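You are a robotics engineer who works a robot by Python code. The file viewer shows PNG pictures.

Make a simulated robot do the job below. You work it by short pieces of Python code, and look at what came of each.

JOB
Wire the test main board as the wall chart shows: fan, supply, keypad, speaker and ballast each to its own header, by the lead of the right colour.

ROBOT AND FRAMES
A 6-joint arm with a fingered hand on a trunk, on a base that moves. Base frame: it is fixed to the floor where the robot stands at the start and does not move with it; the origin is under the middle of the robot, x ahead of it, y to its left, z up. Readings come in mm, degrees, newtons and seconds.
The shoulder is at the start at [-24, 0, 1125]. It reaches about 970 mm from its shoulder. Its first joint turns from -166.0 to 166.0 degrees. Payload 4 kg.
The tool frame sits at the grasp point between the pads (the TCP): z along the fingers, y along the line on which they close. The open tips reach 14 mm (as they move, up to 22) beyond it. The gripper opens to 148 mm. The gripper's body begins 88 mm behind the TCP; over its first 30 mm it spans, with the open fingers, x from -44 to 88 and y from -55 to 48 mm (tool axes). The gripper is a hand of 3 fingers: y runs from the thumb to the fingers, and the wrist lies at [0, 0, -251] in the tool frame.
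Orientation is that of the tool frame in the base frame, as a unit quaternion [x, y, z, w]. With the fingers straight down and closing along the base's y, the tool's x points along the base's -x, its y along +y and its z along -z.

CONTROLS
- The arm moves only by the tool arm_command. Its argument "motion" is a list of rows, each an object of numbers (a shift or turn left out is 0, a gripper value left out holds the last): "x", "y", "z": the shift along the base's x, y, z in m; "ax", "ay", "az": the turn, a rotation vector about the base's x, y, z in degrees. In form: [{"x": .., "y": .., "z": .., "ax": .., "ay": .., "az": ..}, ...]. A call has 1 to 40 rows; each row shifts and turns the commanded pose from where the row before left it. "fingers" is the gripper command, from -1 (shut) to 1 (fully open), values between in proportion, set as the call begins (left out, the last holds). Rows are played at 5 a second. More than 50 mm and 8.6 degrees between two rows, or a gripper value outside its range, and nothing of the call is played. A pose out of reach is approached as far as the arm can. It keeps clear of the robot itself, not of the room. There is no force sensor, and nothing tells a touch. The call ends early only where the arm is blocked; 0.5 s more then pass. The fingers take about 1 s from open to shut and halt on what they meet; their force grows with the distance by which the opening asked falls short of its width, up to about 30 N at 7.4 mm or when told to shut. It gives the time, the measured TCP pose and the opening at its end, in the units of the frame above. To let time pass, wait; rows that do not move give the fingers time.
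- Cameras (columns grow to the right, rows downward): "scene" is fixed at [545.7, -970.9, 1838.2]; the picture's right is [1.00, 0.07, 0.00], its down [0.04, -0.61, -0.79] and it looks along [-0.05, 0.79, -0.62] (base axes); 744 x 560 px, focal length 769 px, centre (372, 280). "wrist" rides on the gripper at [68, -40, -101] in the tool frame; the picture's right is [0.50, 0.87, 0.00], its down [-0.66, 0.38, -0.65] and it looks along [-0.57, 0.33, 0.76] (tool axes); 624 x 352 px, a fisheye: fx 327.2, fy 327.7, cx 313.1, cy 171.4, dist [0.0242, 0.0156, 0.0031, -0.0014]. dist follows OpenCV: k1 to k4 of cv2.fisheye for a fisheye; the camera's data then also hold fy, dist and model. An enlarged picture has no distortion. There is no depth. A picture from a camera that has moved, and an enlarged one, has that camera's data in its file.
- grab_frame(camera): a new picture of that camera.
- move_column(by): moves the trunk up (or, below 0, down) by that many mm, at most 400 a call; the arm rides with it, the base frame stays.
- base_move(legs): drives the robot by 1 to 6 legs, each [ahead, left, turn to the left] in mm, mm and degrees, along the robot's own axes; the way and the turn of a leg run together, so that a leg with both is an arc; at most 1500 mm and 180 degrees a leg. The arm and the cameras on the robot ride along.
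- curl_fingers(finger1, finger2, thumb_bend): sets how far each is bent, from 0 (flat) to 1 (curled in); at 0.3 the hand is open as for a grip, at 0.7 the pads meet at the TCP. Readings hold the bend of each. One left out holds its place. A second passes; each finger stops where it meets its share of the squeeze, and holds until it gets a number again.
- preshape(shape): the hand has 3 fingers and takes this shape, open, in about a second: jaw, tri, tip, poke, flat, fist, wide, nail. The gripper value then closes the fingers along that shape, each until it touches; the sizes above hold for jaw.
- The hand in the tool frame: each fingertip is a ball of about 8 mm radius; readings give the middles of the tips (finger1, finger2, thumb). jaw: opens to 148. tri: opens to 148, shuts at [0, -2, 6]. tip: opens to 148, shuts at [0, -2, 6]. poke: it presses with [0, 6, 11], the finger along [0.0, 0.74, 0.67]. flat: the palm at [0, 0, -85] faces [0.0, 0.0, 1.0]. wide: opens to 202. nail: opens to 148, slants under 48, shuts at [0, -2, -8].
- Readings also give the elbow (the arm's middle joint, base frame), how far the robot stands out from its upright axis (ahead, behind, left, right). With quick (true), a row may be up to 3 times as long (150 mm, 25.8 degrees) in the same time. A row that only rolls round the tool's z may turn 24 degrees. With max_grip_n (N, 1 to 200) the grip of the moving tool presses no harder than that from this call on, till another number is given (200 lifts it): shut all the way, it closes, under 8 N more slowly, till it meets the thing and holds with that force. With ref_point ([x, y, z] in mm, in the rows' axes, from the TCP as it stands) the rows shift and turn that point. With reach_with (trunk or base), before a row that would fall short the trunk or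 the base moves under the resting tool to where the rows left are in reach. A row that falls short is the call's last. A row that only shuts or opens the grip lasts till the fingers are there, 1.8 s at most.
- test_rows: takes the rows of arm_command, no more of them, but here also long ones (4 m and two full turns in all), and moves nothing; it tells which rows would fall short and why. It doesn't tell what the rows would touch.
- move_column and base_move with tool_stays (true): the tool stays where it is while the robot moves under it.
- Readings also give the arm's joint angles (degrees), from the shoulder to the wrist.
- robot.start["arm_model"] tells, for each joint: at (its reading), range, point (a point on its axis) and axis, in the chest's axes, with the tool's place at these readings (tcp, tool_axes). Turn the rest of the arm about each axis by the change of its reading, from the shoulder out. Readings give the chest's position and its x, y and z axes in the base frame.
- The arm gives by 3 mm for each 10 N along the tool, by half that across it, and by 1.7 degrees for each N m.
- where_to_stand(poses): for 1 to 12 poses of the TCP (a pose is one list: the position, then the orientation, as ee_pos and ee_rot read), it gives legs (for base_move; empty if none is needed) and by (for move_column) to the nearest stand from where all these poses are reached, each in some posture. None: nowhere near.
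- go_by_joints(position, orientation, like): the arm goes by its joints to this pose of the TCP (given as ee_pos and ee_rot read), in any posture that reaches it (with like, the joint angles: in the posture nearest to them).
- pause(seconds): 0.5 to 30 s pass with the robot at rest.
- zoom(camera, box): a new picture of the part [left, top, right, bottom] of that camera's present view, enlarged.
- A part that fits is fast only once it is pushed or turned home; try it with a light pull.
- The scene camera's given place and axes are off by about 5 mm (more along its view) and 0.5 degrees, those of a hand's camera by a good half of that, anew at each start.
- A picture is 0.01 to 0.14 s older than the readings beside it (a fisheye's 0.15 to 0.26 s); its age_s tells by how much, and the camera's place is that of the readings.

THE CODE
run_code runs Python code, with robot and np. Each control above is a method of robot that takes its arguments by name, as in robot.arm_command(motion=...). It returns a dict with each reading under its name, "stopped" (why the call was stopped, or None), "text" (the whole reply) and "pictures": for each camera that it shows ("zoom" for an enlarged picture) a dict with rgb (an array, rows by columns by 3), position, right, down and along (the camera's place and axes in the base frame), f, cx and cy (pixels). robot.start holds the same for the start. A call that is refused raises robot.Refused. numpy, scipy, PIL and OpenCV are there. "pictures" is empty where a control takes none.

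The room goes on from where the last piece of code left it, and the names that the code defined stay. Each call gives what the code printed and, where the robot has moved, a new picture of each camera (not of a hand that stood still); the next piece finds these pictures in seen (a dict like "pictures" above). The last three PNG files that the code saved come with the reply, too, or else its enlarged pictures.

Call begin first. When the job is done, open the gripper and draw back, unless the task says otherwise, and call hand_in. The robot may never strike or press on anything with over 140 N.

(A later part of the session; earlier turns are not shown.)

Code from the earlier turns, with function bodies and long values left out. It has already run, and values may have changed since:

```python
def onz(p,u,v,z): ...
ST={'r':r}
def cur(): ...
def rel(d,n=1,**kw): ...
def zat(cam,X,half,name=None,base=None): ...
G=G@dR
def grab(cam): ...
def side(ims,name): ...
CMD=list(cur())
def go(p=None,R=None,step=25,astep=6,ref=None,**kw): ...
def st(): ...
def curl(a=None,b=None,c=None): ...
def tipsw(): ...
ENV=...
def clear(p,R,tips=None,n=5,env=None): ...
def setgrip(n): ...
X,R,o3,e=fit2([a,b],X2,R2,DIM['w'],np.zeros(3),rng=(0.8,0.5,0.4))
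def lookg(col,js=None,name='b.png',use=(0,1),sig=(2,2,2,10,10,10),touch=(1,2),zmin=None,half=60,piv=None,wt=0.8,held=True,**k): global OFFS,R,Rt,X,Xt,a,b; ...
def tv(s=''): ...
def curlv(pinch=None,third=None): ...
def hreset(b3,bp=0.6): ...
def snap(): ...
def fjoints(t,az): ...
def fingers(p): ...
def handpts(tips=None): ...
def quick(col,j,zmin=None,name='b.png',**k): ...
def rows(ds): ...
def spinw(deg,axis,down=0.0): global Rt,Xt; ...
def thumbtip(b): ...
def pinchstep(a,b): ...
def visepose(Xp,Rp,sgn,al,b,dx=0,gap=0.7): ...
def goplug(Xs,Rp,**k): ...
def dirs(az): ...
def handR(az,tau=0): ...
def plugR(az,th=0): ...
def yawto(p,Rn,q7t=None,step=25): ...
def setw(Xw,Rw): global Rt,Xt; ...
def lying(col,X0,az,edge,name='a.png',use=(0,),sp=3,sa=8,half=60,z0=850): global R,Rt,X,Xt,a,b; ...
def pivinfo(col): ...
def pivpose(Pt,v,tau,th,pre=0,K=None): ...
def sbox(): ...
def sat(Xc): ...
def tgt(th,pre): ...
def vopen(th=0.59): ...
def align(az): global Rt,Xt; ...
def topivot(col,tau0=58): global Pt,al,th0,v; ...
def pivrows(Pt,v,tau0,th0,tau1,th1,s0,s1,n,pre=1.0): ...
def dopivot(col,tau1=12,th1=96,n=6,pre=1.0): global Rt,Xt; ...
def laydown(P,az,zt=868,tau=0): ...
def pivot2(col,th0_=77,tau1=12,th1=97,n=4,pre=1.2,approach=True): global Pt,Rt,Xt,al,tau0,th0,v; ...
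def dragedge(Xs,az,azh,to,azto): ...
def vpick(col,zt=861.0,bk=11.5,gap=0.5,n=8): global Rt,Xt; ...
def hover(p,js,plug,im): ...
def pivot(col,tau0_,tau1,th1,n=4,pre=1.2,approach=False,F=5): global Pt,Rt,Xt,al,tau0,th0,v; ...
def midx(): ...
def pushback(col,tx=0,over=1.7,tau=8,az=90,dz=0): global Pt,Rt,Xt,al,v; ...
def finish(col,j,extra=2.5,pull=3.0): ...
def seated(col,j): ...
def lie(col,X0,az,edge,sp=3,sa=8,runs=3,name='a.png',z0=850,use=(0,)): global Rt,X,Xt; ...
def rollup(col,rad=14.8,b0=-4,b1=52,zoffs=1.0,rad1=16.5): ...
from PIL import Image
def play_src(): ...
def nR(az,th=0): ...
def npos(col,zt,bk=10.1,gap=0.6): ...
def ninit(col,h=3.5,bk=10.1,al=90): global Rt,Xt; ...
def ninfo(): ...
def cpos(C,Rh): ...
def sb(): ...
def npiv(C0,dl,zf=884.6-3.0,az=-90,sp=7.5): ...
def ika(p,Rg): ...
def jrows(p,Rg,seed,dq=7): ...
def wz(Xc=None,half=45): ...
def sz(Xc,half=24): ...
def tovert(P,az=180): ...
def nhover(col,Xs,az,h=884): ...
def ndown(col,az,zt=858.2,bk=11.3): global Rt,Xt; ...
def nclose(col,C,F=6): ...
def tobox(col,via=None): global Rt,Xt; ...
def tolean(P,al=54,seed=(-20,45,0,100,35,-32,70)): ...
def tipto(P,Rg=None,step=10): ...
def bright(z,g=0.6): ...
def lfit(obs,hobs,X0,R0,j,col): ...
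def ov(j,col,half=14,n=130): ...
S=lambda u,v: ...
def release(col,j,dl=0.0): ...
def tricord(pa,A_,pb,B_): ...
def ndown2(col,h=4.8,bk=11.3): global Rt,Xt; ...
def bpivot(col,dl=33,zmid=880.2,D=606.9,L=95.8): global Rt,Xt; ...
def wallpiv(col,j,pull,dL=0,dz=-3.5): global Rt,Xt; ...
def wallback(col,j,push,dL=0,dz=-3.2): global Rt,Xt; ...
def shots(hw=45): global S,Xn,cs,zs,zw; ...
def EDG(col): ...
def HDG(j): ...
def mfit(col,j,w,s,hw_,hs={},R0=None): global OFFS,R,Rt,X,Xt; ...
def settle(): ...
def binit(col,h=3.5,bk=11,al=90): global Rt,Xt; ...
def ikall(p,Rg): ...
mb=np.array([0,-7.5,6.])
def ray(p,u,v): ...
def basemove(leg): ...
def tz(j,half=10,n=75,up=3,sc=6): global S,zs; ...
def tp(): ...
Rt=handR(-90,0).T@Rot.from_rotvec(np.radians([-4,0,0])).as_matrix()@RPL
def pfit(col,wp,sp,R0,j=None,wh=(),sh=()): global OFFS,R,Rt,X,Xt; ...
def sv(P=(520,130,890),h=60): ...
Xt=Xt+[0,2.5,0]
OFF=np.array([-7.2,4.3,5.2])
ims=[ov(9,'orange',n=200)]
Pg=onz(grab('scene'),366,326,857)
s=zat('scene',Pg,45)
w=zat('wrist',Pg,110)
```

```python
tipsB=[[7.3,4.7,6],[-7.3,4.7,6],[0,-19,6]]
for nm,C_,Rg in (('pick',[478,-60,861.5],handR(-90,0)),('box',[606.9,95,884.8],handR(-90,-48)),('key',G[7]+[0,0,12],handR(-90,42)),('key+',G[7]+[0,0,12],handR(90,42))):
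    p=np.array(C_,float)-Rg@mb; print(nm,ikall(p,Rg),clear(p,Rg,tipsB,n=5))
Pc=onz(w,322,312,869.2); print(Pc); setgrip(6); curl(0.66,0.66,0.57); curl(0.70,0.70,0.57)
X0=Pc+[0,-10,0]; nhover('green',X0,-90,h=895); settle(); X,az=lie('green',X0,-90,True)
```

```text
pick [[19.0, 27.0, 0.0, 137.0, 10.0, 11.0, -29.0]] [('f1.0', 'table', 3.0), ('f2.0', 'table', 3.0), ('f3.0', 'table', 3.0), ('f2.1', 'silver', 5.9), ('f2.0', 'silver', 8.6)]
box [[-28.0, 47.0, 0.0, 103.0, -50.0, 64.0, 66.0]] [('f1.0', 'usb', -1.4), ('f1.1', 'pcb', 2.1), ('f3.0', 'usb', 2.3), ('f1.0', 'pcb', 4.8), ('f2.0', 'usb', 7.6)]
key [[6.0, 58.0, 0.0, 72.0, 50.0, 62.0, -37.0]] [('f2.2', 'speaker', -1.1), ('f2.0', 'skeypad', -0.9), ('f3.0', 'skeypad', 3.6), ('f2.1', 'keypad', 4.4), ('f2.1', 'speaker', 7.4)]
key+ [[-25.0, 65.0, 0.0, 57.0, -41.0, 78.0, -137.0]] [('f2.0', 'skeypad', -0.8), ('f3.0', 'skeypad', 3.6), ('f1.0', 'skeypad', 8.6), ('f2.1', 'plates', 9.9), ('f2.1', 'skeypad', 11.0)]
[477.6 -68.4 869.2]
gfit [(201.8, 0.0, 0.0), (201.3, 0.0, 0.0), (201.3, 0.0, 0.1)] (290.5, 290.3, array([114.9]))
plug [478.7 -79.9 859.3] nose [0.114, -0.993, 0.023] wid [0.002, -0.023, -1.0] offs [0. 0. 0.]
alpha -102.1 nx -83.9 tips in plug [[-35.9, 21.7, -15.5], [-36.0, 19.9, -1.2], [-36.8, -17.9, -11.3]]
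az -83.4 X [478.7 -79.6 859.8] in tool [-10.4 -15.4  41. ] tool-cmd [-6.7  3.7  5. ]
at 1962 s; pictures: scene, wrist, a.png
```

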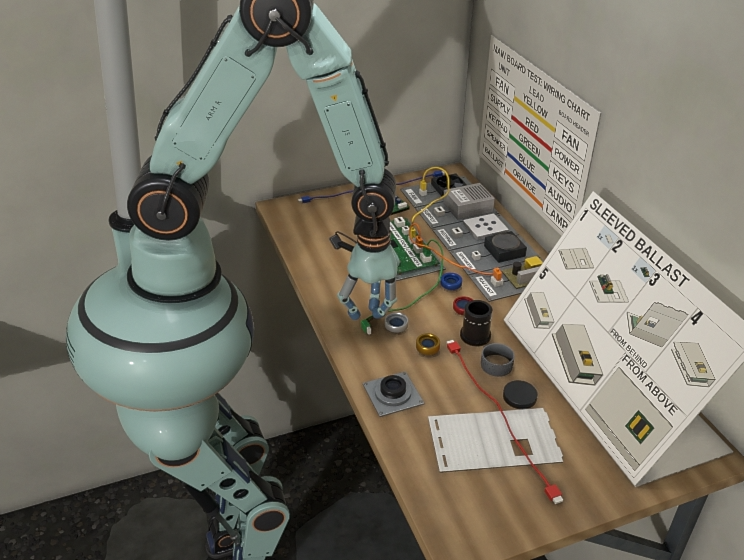

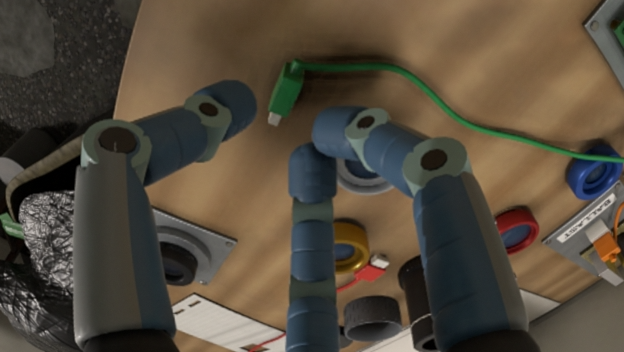

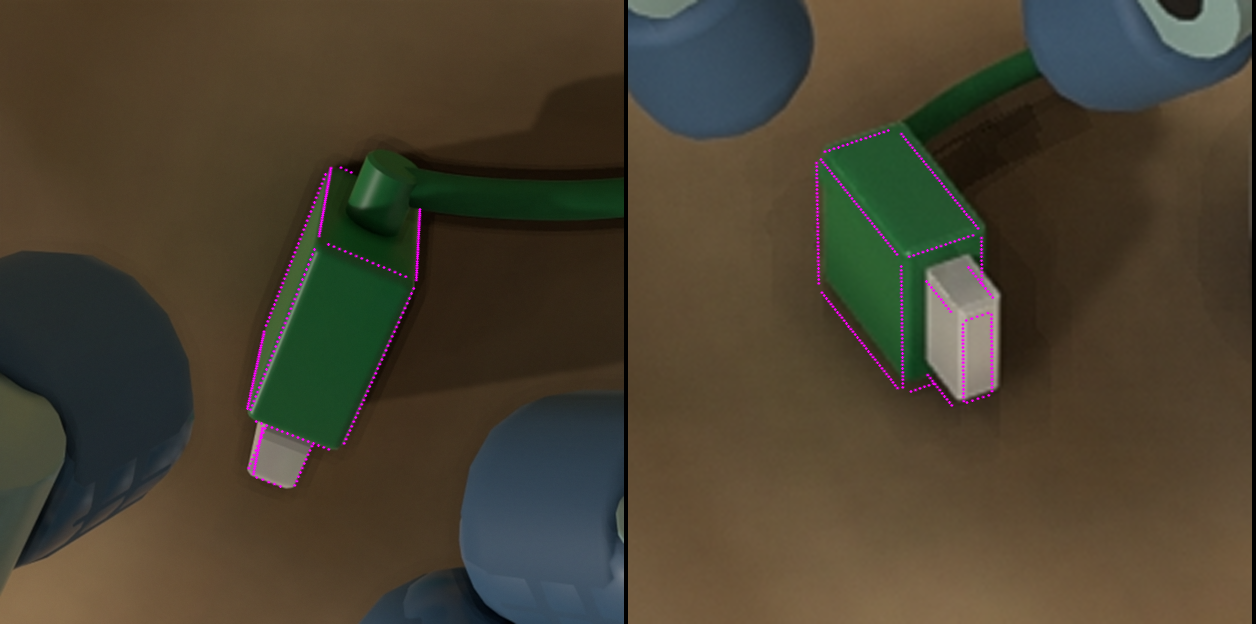

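```python
Xw=CMD[0]+CMD[1]@Xt; Rw=CMD[1]@Rt; Rg=handR(az,0); Rp=plugR(az,0); C=Xw-11.5*Rp[:,2]-1.7*Rp[:,0]
go(C+[0,0,16],Rg,ref=[0,-7.5-3.5,6],step=6); curl(None,None,0.60); go(C,Rg,ref=[0,-7.5-3.5,6],step=4); settle(); ims=[sat(C+OFF),snap()]
go(C,Rg,ref=[0,-7.5-0.5,6],step=2); r=curl(0.70,0.70,0.75); print(r['fingertips'],r['bend'],tipsw()[:,2]); settle(); ims+=[sat(C+OFF),snap()]; side(ims,'a.png')
binit('green',h=1.7,bk=11.5); rel([0,0,8],2); rel([0,0,25],3); settle(); lookg('green',sig=(1.5,1.2,2,4,4,4),runs=3); print(pivinfo('green')[2],midx()); tp()
```

```text
[[8.1, 3.7, 6.0], [-6.7, 4.5, 6.2], [0.3, -19.6, 6.4]] [0.7, 0.7, 0.65] [862.4 862.2 862.1]
gfit [(316.9, 0.0, 0.0), (315.6, 0.3, 0.8), (315.4, 0.1, 0.1)] (533.8, 524.5, array([71.3, 88.6]))
plug [480.2 -78.9 890.7] nose [0.135, -0.988, 0.072] wid [0.072, -0.062, -0.995] offs [0. 0. 0.]
alpha -169.1 nx -85.9 tips in plug [[-2.2, 13.1, -18.4], [-2.7, 12.7, -4.4], [-1.6, -9.8, -11.7]]
94.05317570425854 [ -2.    1.5 -11.6]
tips nominal in plug [[-3.9, 13.2, -18.6], [-2.9, 12.9, -3.6], [-4.6, -9.7, -11.4]]
at 1970 s; pictures: scene, wrist, a.png, b.png
```

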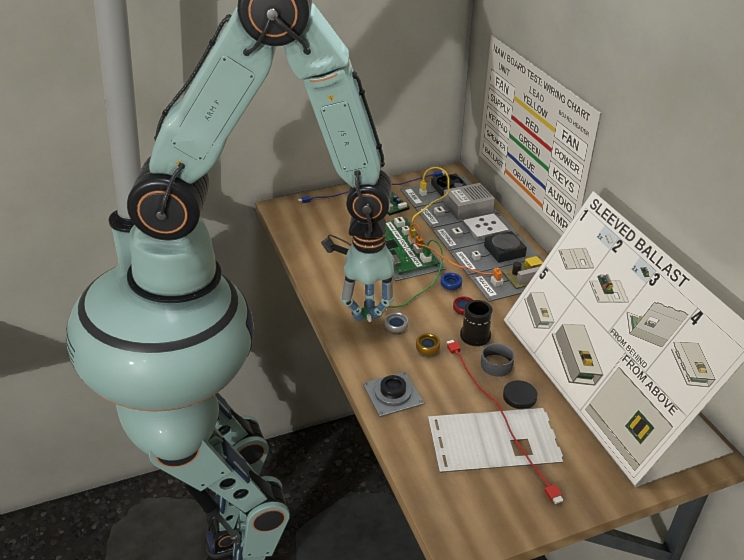

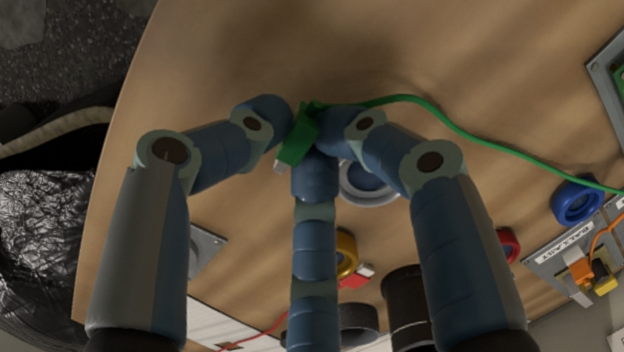

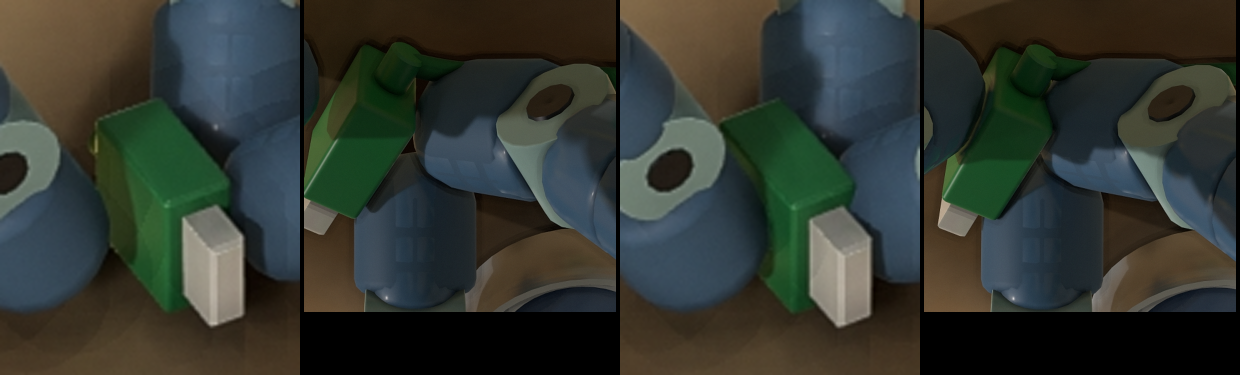

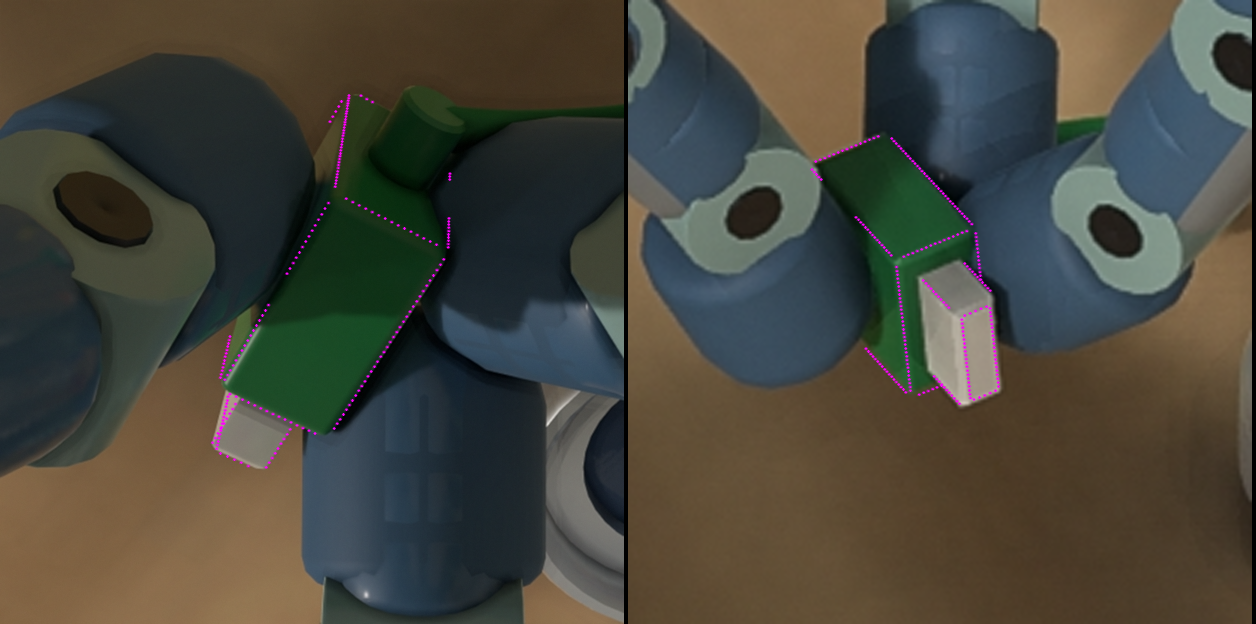

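```python
Cc=Xt-10.1*Rt[:,2]; Rg=handR(-90,0); OFF=np.array([-7,4.3,5.2])
go(np.array([500,-40,970])-OFF,Rg,ref=Cc,step=15); go(np.array([560,100,980])-OFF,Rg,ref=Cc,step=15); go(np.array([590,110,940])-OFF,Rg,ref=Cc,step=12); go(np.array([608.5,95.5,900])-OFF,Rg,ref=Cc,step=8); settle()
lookg('green',sig=(1.2,1.2,1.5,3,3,3),runs=2); print(pivinfo('green')[2],midx()); s=zat('scene',np.array([630,60,900.]),75); Image.fromarray(s['rgb']).save('a.png')
```

```text
gfit [(314.0, 0.0, 0.0), (313.3, 0.1, 0.3)] (533.4, 514.7, array([67.9, 92. ]))
plug [609.1  83.5 900.2] nose [0.033, -0.998, 0.054] wid [0.095, -0.051, -0.994] offs [0.7 0.1 0.5]
alpha -163.4 nx -86.7 tips in plug [[-1.2, 13.0, -17.9], [-1.9, 12.6, -4.0], [-1.3, -10.0, -11.3]]
93.14123952303622 [ -1.4   1.4 -11.1]
at 1978 s; pictures: scene, wrist, b.png, a.png
```

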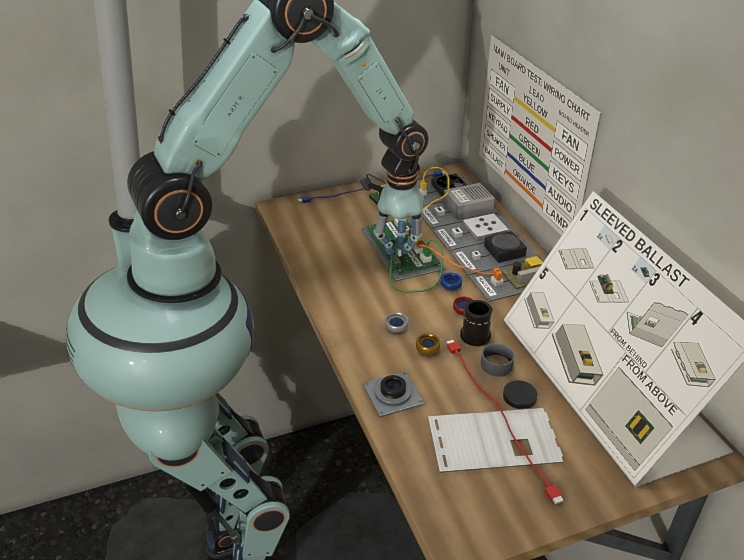

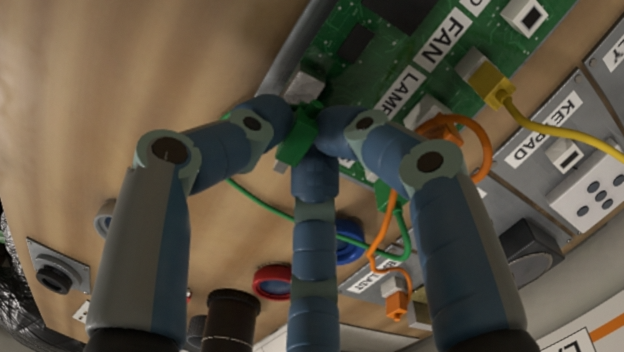

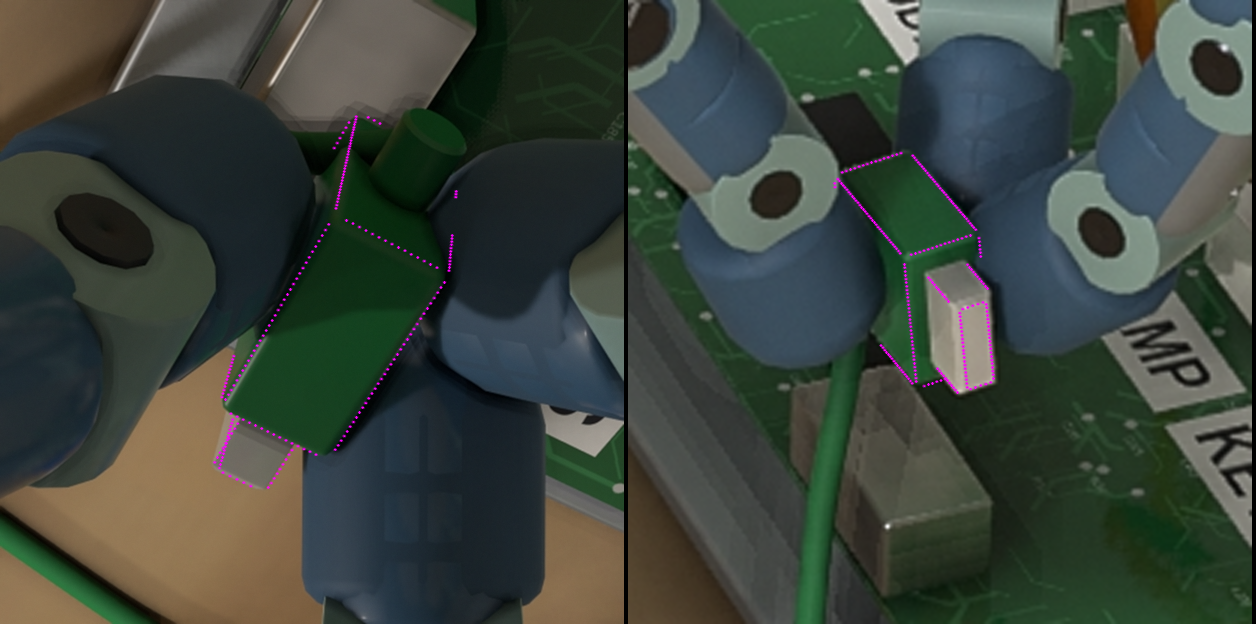

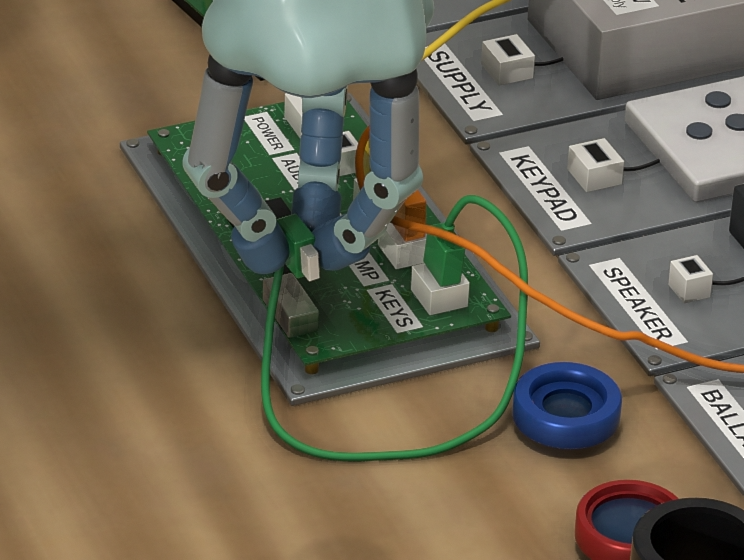

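```python
ims=[]; rel([-0.6,1.0,-12],3); rel([0,0,-4.0],2); settle(); print(cur()[0]-CMD[0]); ims.append(sb())
r=curl(0.695,0.695,0.615); print(r['fingertips']); rel([1.5,0,0]); settle(); ims.append(sb()); side(ims,'a.png')
setw([608.5,84.5,884.8],plugR(-90)); lookg('green',sig=(1,1.5,2,4,4,4),runs=3,held=False); tp()
```

```text
[-6.3  2.1  5.2]
[[9.1, 5.2, 5.2], [-8.8, 5.5, 5.9], [0.6, -25.6, 6.2]]
gfit [(296.6, 0.0, 0.0), (290.4, 0.4, 1.7), (262.5, 1.9, 8.7)] (578.3, 570.8, array([43. , 83.9]))
plug [609.6  92.5 884.6] nose [0.347, -0.937, 0.031] wid [-0.094, -0.067, -0.993] offs [ 0.8 -0.2  0.1]
alpha -95.5 nx -70.6 tips in plug [[-6.3, 18.1, -8.0], [-4.4, 12.6, 8.9], [-1.9, -13.5, -10.2]]
tips nominal in plug [[-5.4, 17.2, -6.7], [-4.4, 12.3, 7.5], [-1.7, -13.7, -9.7]]
at 1983 s; pictures: scene, wrist, a.png, b.png
```

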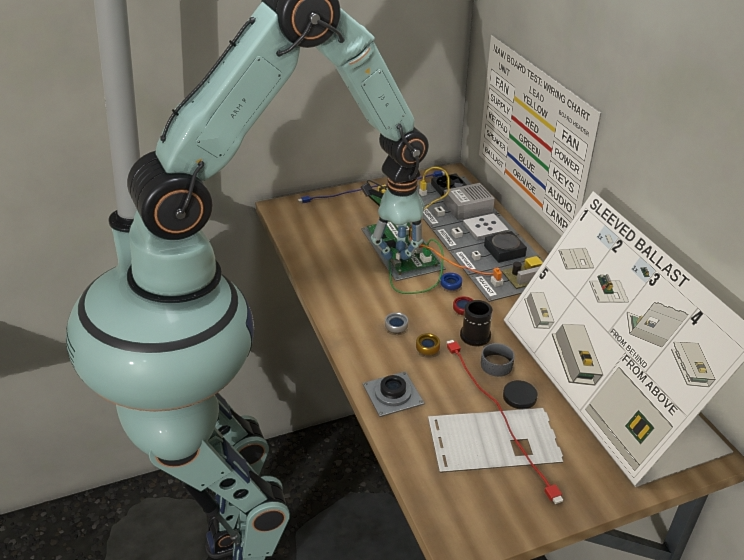

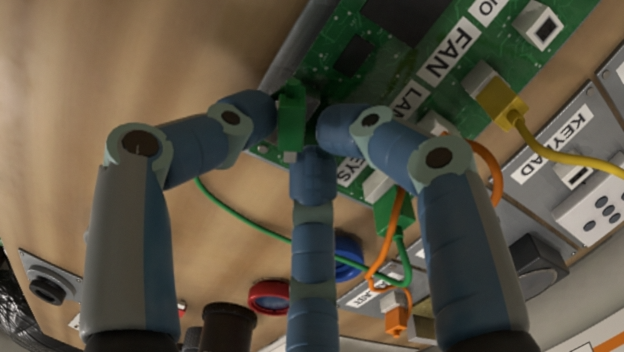

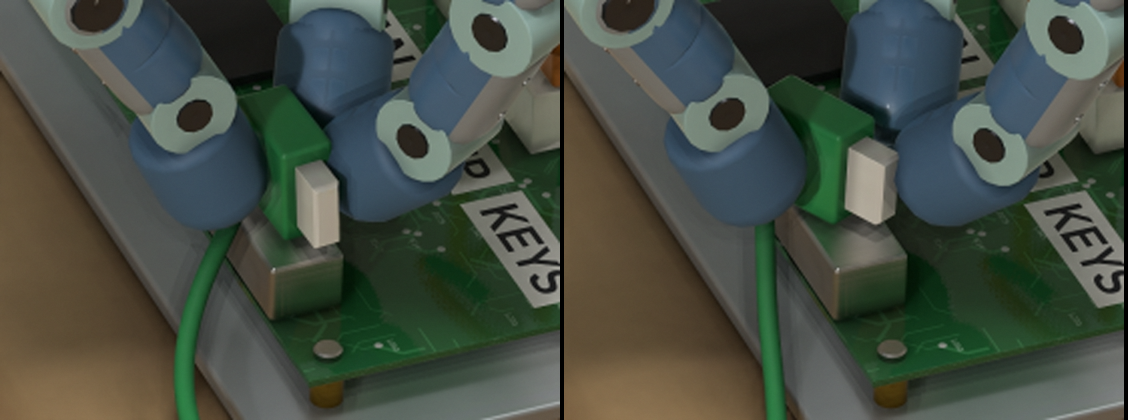

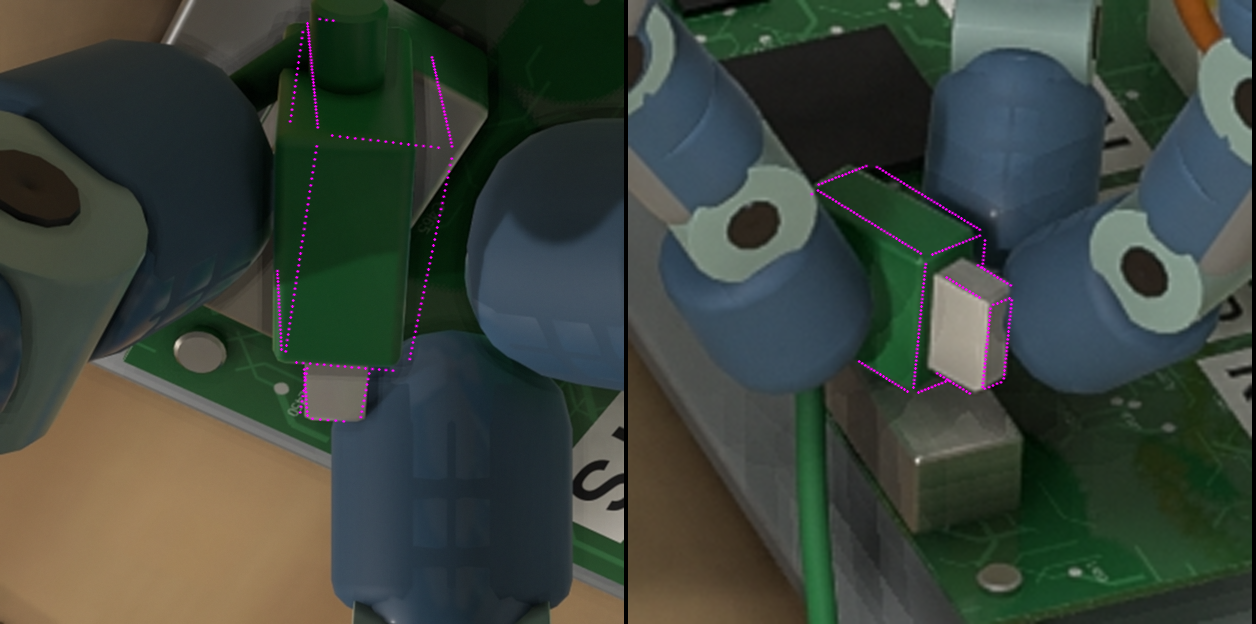

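```python
setw([609.5,92.5,884.8],plugR(-63)); lookg('green',sig=(0.7,1.5,1.5,3,3,3),runs=3,held=False); tp(); print(R)
```

```text
gfit [(340.6, 0.0, 0.0), (339.8, 0.2, 0.6), (339.4, 0.4, 1.4)] (576.8, 566.0, array([72.2, 99. ]))
plug [609.4  92.7 884.6] nose [0.443, -0.896, 0.006] wid [-0.039, -0.026, -0.999] offs [0.6 0.  0.3]
alpha -91.0 nx -64.7 tips in plug [[-5.0, 19.2, -5.9], [-3.8, 11.9, 10.4], [-2.5, -12.2, -11.4]]
tips nominal in plug [[-4.1, 18.1, -4.7], [-3.7, 11.7, 8.9], [-2.4, -12.4, -10.8]]
[[-0.   0.9  0.4]
 [-0.   0.4 -0.9]
 [-1.  -0.   0. ]]
at 1983 s; pictures: b.png
```

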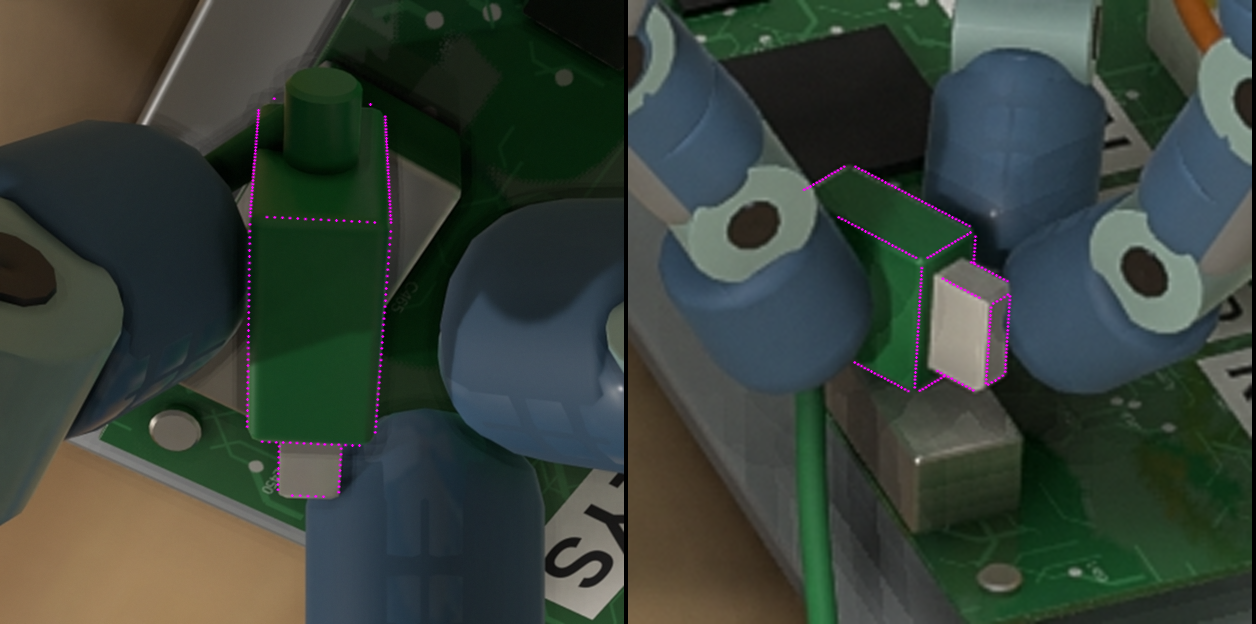

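```python
Xw=CMD[0]+CMD[1]@Xt; Rw=CMD[1]@Rt; azp=np.degrees(np.arctan2(Rw[1,2],Rw[0,2])); Rg=handR(azp,0); Rp=plugR(azp,0)
th_=np.array([0,-25.6,6.2]); go(Xw+Rp@[-3.0,-12.5,-11.5],Rg,ref=th_,step=3,astep=5); settle(); ims=[sb()]
for b in (0.625,0.635,0.645):
    r=curl(0.70,0.70,b); rel(-CMD[1][:,1]*1.8); print(r['fingertips'])
settle(); ims.append(sb()); r=curl(0.70,0.70,0.75); print(r['fingertips']); settle(); ims.append(sb()); side(ims,'a.png')
binit('green',h=3,bk=11.5); lookg('green',sig=(1.5,1.2,2,4,4,4),runs=3); tp(); print(pivinfo('green')[2])
```

```text
[[8.9, 4.2, 6.3], [-6.8, 3.8, 6.6], [-0.2, -24.1, 5.5]]
[[8.9, 4.2, 6.3], [-6.8, 3.8, 6.6], [0.0, -21.1, 5.7]]
[[8.9, 4.2, 6.3], [-6.8, 3.8, 6.6], [-0.6, -19.2, 6.1]]
[[8.4, 4.9, 6.1], [-7.3, 5.6, 6.8], [0.6, -6.9, 4.1]]
gfit [(40.7, 0.0, 0.0), (34.6, 2.2, 7.4), (30.6, 1.2, 3.4)] (-7.9, -10.8, array([20.4, 24. ]))
plug [608.2 100.8 873. ] nose [0.342, -0.932, -0.125] wid [0.232, 0.213, -0.949] offs [-0.1 -0.1 -0.2]
alpha 38.3 nx -80.9 tips in plug [[-7.5, 11.8, -14.7], [-9.0, 14.9, 0.0], [-15.1, 4.9, -5.9]]
tips nominal in plug [[-9.7, 11.9, -14.0], [-11.0, 13.9, 0.8], [-12.8, 4.2, -5.7]]
82.81038222416602
at 1992 s; pictures: scene, wrist, a.png, b.png
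```

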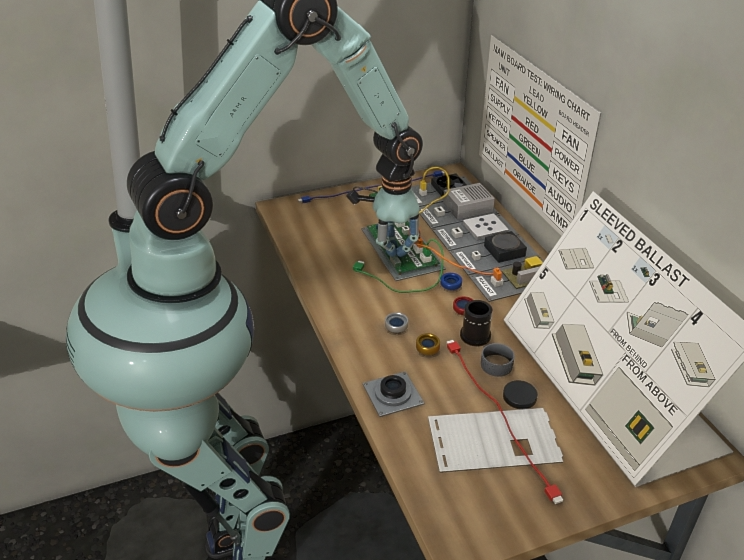

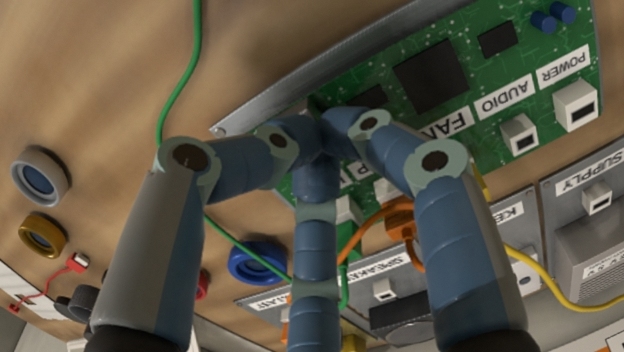

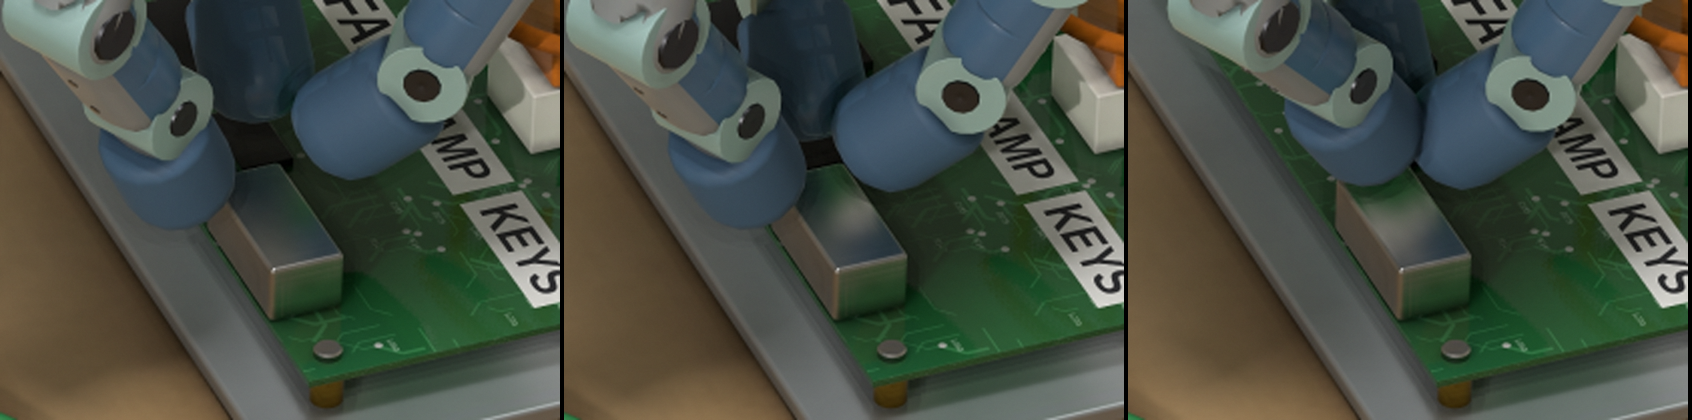

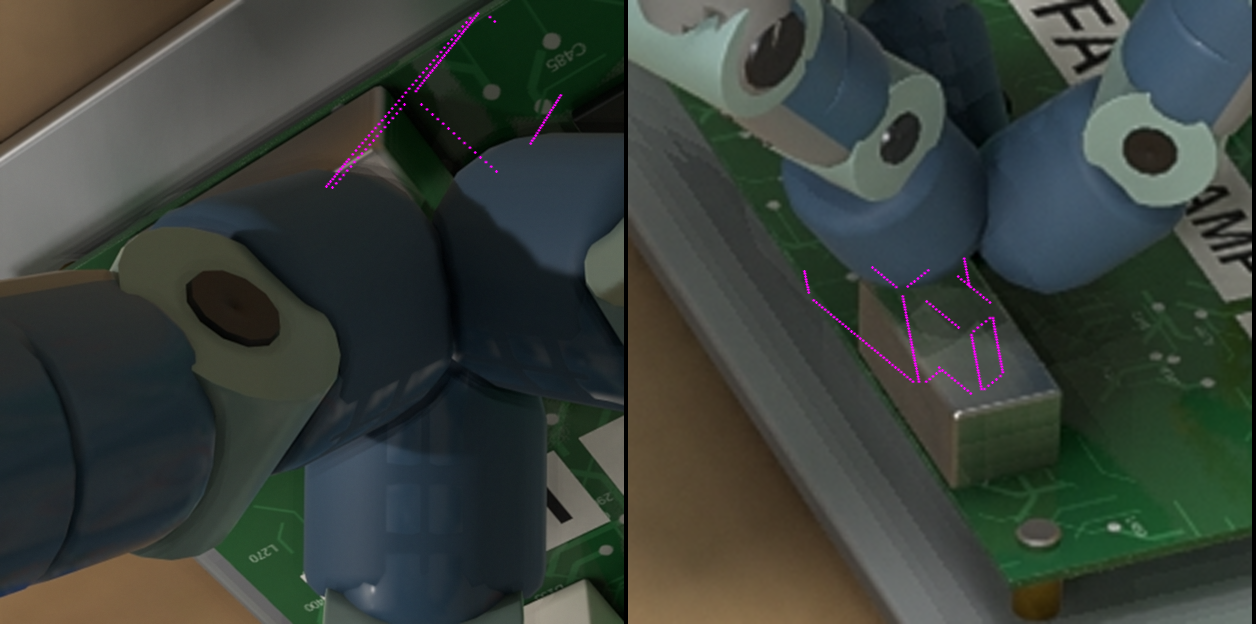

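```python
rel([0,0,50],4); curl(0.55,0.55,0.5); go([570,120,965],handR(-120,0),step=15); settle()
Pg=onz(grab('scene'),360,266,857); print(Pg); s=zat('scene',Pg+[30,-30,0],70); w=zat('wrist',Pg,110); side([w['rgb'],s['rgb']],'a.png')
```

```text
[536.8 119.7 857. ]
at 1998 s; pictures: scene, wrist, a.png
```

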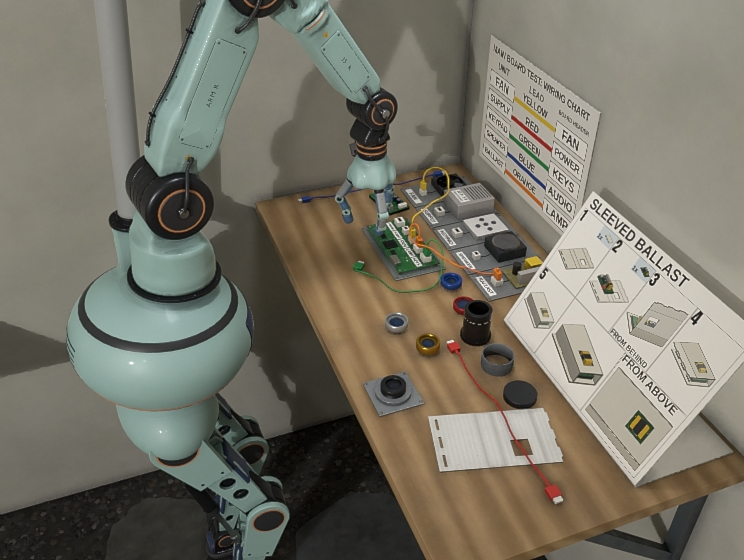

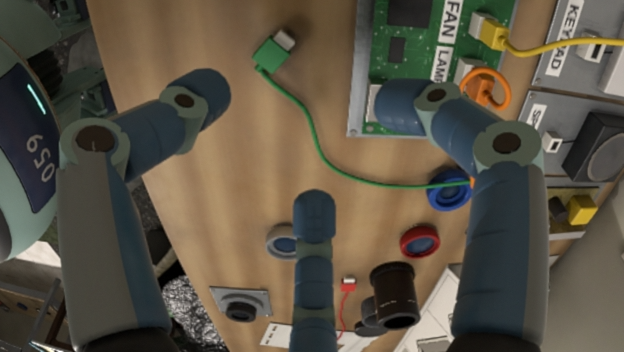

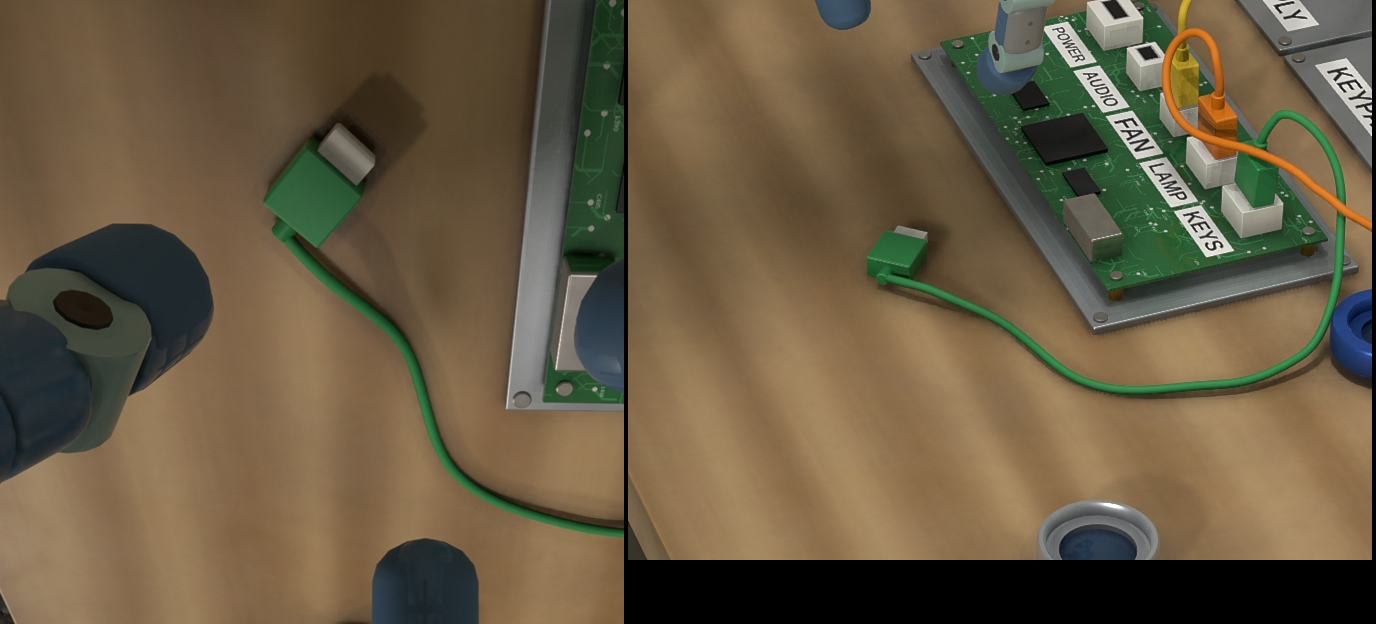

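```python
tipsN=[[7.3,4.7,6],[-7.3,4.7,6],[0,-25,8]]
for al_ in (48,50,52,54,57):
    Rg=handR(180,al_); p=G[7]+[0,0,11+2]-Rg@[0,-10.5,6]; print(al_,clear(p,Rg,tipsN,n=5),ikall(p,Rg))
Pc=onz(w,312,193,860); Pn=onz(w,346,152,857.5); az=np.degrees(np.arctan2(*(Pn-Pc)[1::-1])); print(Pc,Pn,az)
X0=Pc+10*dirs(az)[0]
curl(0.66,0.66,0.55); curl(0.70,0.70,0.55)
go([550,120,950],handR(-40,0),step=15,astep=8); go([545,115,950],handR(az,0),step=15,astep=8); nhover('green',X0,az,h=888); settle(); X,az=lie('green',X0,az,False); st()
```

```text
48 [('f2.0', 'skeypad', 0.6), ('f3.0', 'skeypad', 3.8), ('f2.1', 'plates', 8.2), ('f1.0', 'skeypad', 10.5), ('palm2', 'p3', 10.6)] [[-13.0, 42.0, 0.0, 117.0, 18.0, -33.0, 82.0]]
50 [('f2.0', 'skeypad', 0.4), ('f3.0', 'skeypad', 3.9), ('palm2', 'p3', 6.9), ('f2.1', 'plates', 7.3), ('f2.0', 'plates', 10.2)] [[-13.0, 43.0, 0.0, 117.0, 17.0, -37.0, 83.0]]
52 [('f2.0', 'skeypad', 0.3), ('palm2', 'p3', 3.1), ('f3.0', 'skeypad', 3.9), ('f2.1', 'plates', 6.4), ('f2.1', 'table', 9.4)] [[-13.0, 44.0, 0.0, 118.0, 17.0, -40.0, 84.0]]
54 [('palm2', 'p3', -0.6), ('f2.0', 'skeypad', 0.2), ('f3.0', 'skeypad', 4.0), ('f2.1', 'plates', 5.5), ('f2.1', 'table', 8.5)] [[-13.0, 45.0, 0.0, 119.0, 16.0, -44.0, 85.0]]
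57 [('palm2', 'p3', -6.1), ('f2.0', 'skeypad', -0.0), ('f3.0', 'skeypad', 4.1), ('f2.1', 'plates', 4.3), ('f2.1', 'table', 7.3)] [[-13.0, 46.0, 0.0, 120.0, 15.0, -49.0, 86.0]]
[532.7 122.3 860. ] [541.8 132.  857.5] 46.860404728617354
gfit [(253.9, 0.0, 0.0), (253.5, 0.0, 0.1), (244.3, 1.3, 3.0)] (488.1, 485.8, array([108.3]))
plug [541.1 128.9 854.9] nose [0.663, 0.749, -0.007] wid [0.748, -0.663, -0.023] offs [0. 0. 0.]
alpha -59.6 nx -88.9 tips in plug [[-20.2, -31.8, -17.2], [-21.3, -31.5, -1.8], [18.1, -32.6, -11.2]]
az 48.5 X [541.1 128.9 854.9] in tool [-10.3 -16.   38.3] tool-cmd [-5.8  3.2  4.4]
t 2007.6 p [522.4 132.  892.9] -cmd [-5.6  3.1  4.1] [ 0.  -0.2  0.7] q [-13.3, 23.9, 0.0, 132.4, -4.3, 18.1, -120.5] tips [[6.9, 3.1, 5.8], [-8.5, 4.4, 6.3], [0.3, -35.2, 6.1]] [0.7, 0.69, 0.55]
at 2008 s; pictures: scene, wrist, a.png
```

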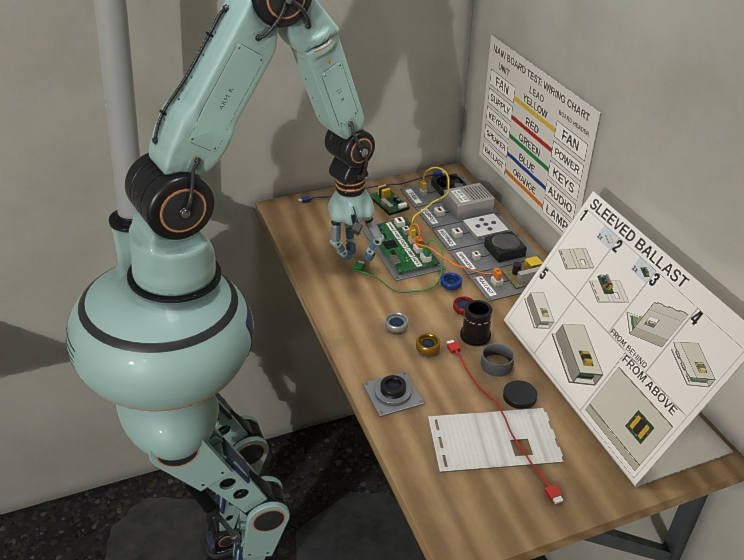

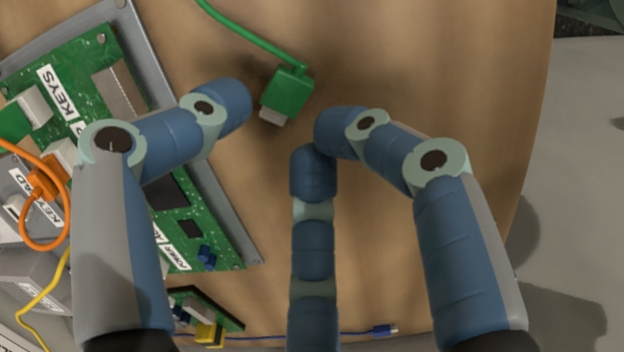

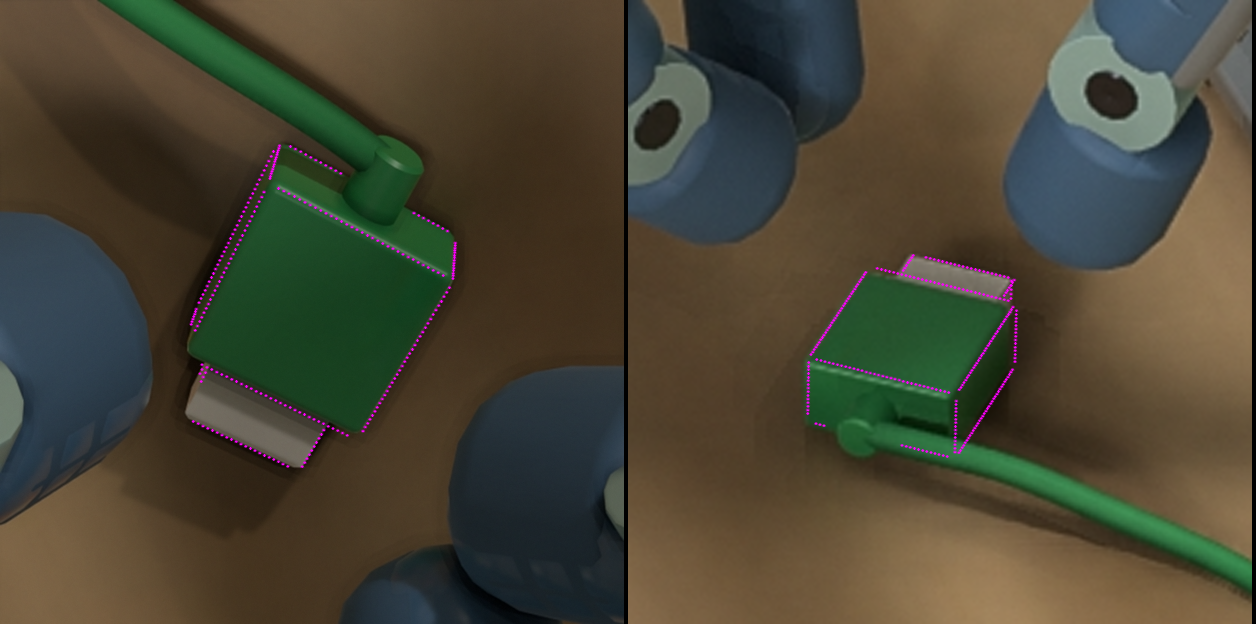

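```python
OFF=np.array([-6,3.5,4.6])
C=ndown2('green',h=4.6,bk=11.8); settle(); nclose('green',C)
tobox('green',via=[([560,90,1000],20),([575,80,1000],-40),([590,85,990],-90)]); settle(); lookg('green',sig=(1.2,1.5,2,4,4,4),runs=2); ninfo()
```

```text
C [538.9 116.8 855.2] 47.813047539631874 0.559532161669243 [('f2.0', 'table', 0.9), ('f3.0', 'table', 1.2), ('f1.0', 'table', 1.6)]
[[6.9, 3.1, 5.8], [-8.5, 4.4, 6.3], [0.3, -33.8, 5.8]] [859.5 858.9 859.6]
[[7.1, 4.6, 6.4], [-6.7, 4.0, 6.4], [-0.3, -28.9, 9.1]] [0.7, 0.7, 0.61] want thumb y -28.5
gfit [(349.7, 0.0, 0.0), (348.7, 0.2, 0.6)] (760.8, 755.7, array([58.8, 64.9]))
plug [601.5  87.3 894.6] nose [0.028, -0.998, -0.05] wid [-0.995, -0.022, -0.101] offs [0.4 0.2 0.5]
alpha -17.1 nx -87.0 tips in plug [[-17.5, -4.0, -18.8], [-17.1, -4.9, -4.1], [15.6, -3.8, -11.9]]
tips in plug (nominal) [[-18.9, -4.4, -19.0], [-18.7, -5.2, -3.8], [15.2, -7.9, -11.9]] alpha 87.1 x in tool [-0.  -1.   0.1]
t 2024.1 p [614.2  98.7 907.7] -cmd [-5.9  2.   6.2] [-0.   0.3  0.7] q [-6.7, 29.0, 0.0, 115.7, -1.5, 29.9, 6.9] tips [[7.4, 3.4, 6.5], [-7.3, 3.1, 6.4], [0.2, -29.4, 10.6]] [0.7, 0.7, 0.63]
gfit [(350.6, 0.0, 0.0), (349.1, 0.1, 0.3)] (766.2, 757.8, array([56.8, 66.7]))
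plug [601.3  87.3 894.7] nose [0.027, -0.998, -0.054] wid [-0.994, -0.021, -0.108] offs [0.5 0.2 0.5]
alpha -15.4 nx -86.8 tips in plug [[-17.5, -3.9, -18.8], [-17.1, -4.9, -4.1], [15.6, -3.9, -11.9]]
tips in plug (nominal) [[-18.9, -4.2, -19.0], [-18.8, -5.1, -3.8], [15.1, -8.0, -11.9]] alpha 86.9 x in tool [-0.  -1.   0.1]
at 2025 s; pictures: scene, wrist, a.png, b.png
```

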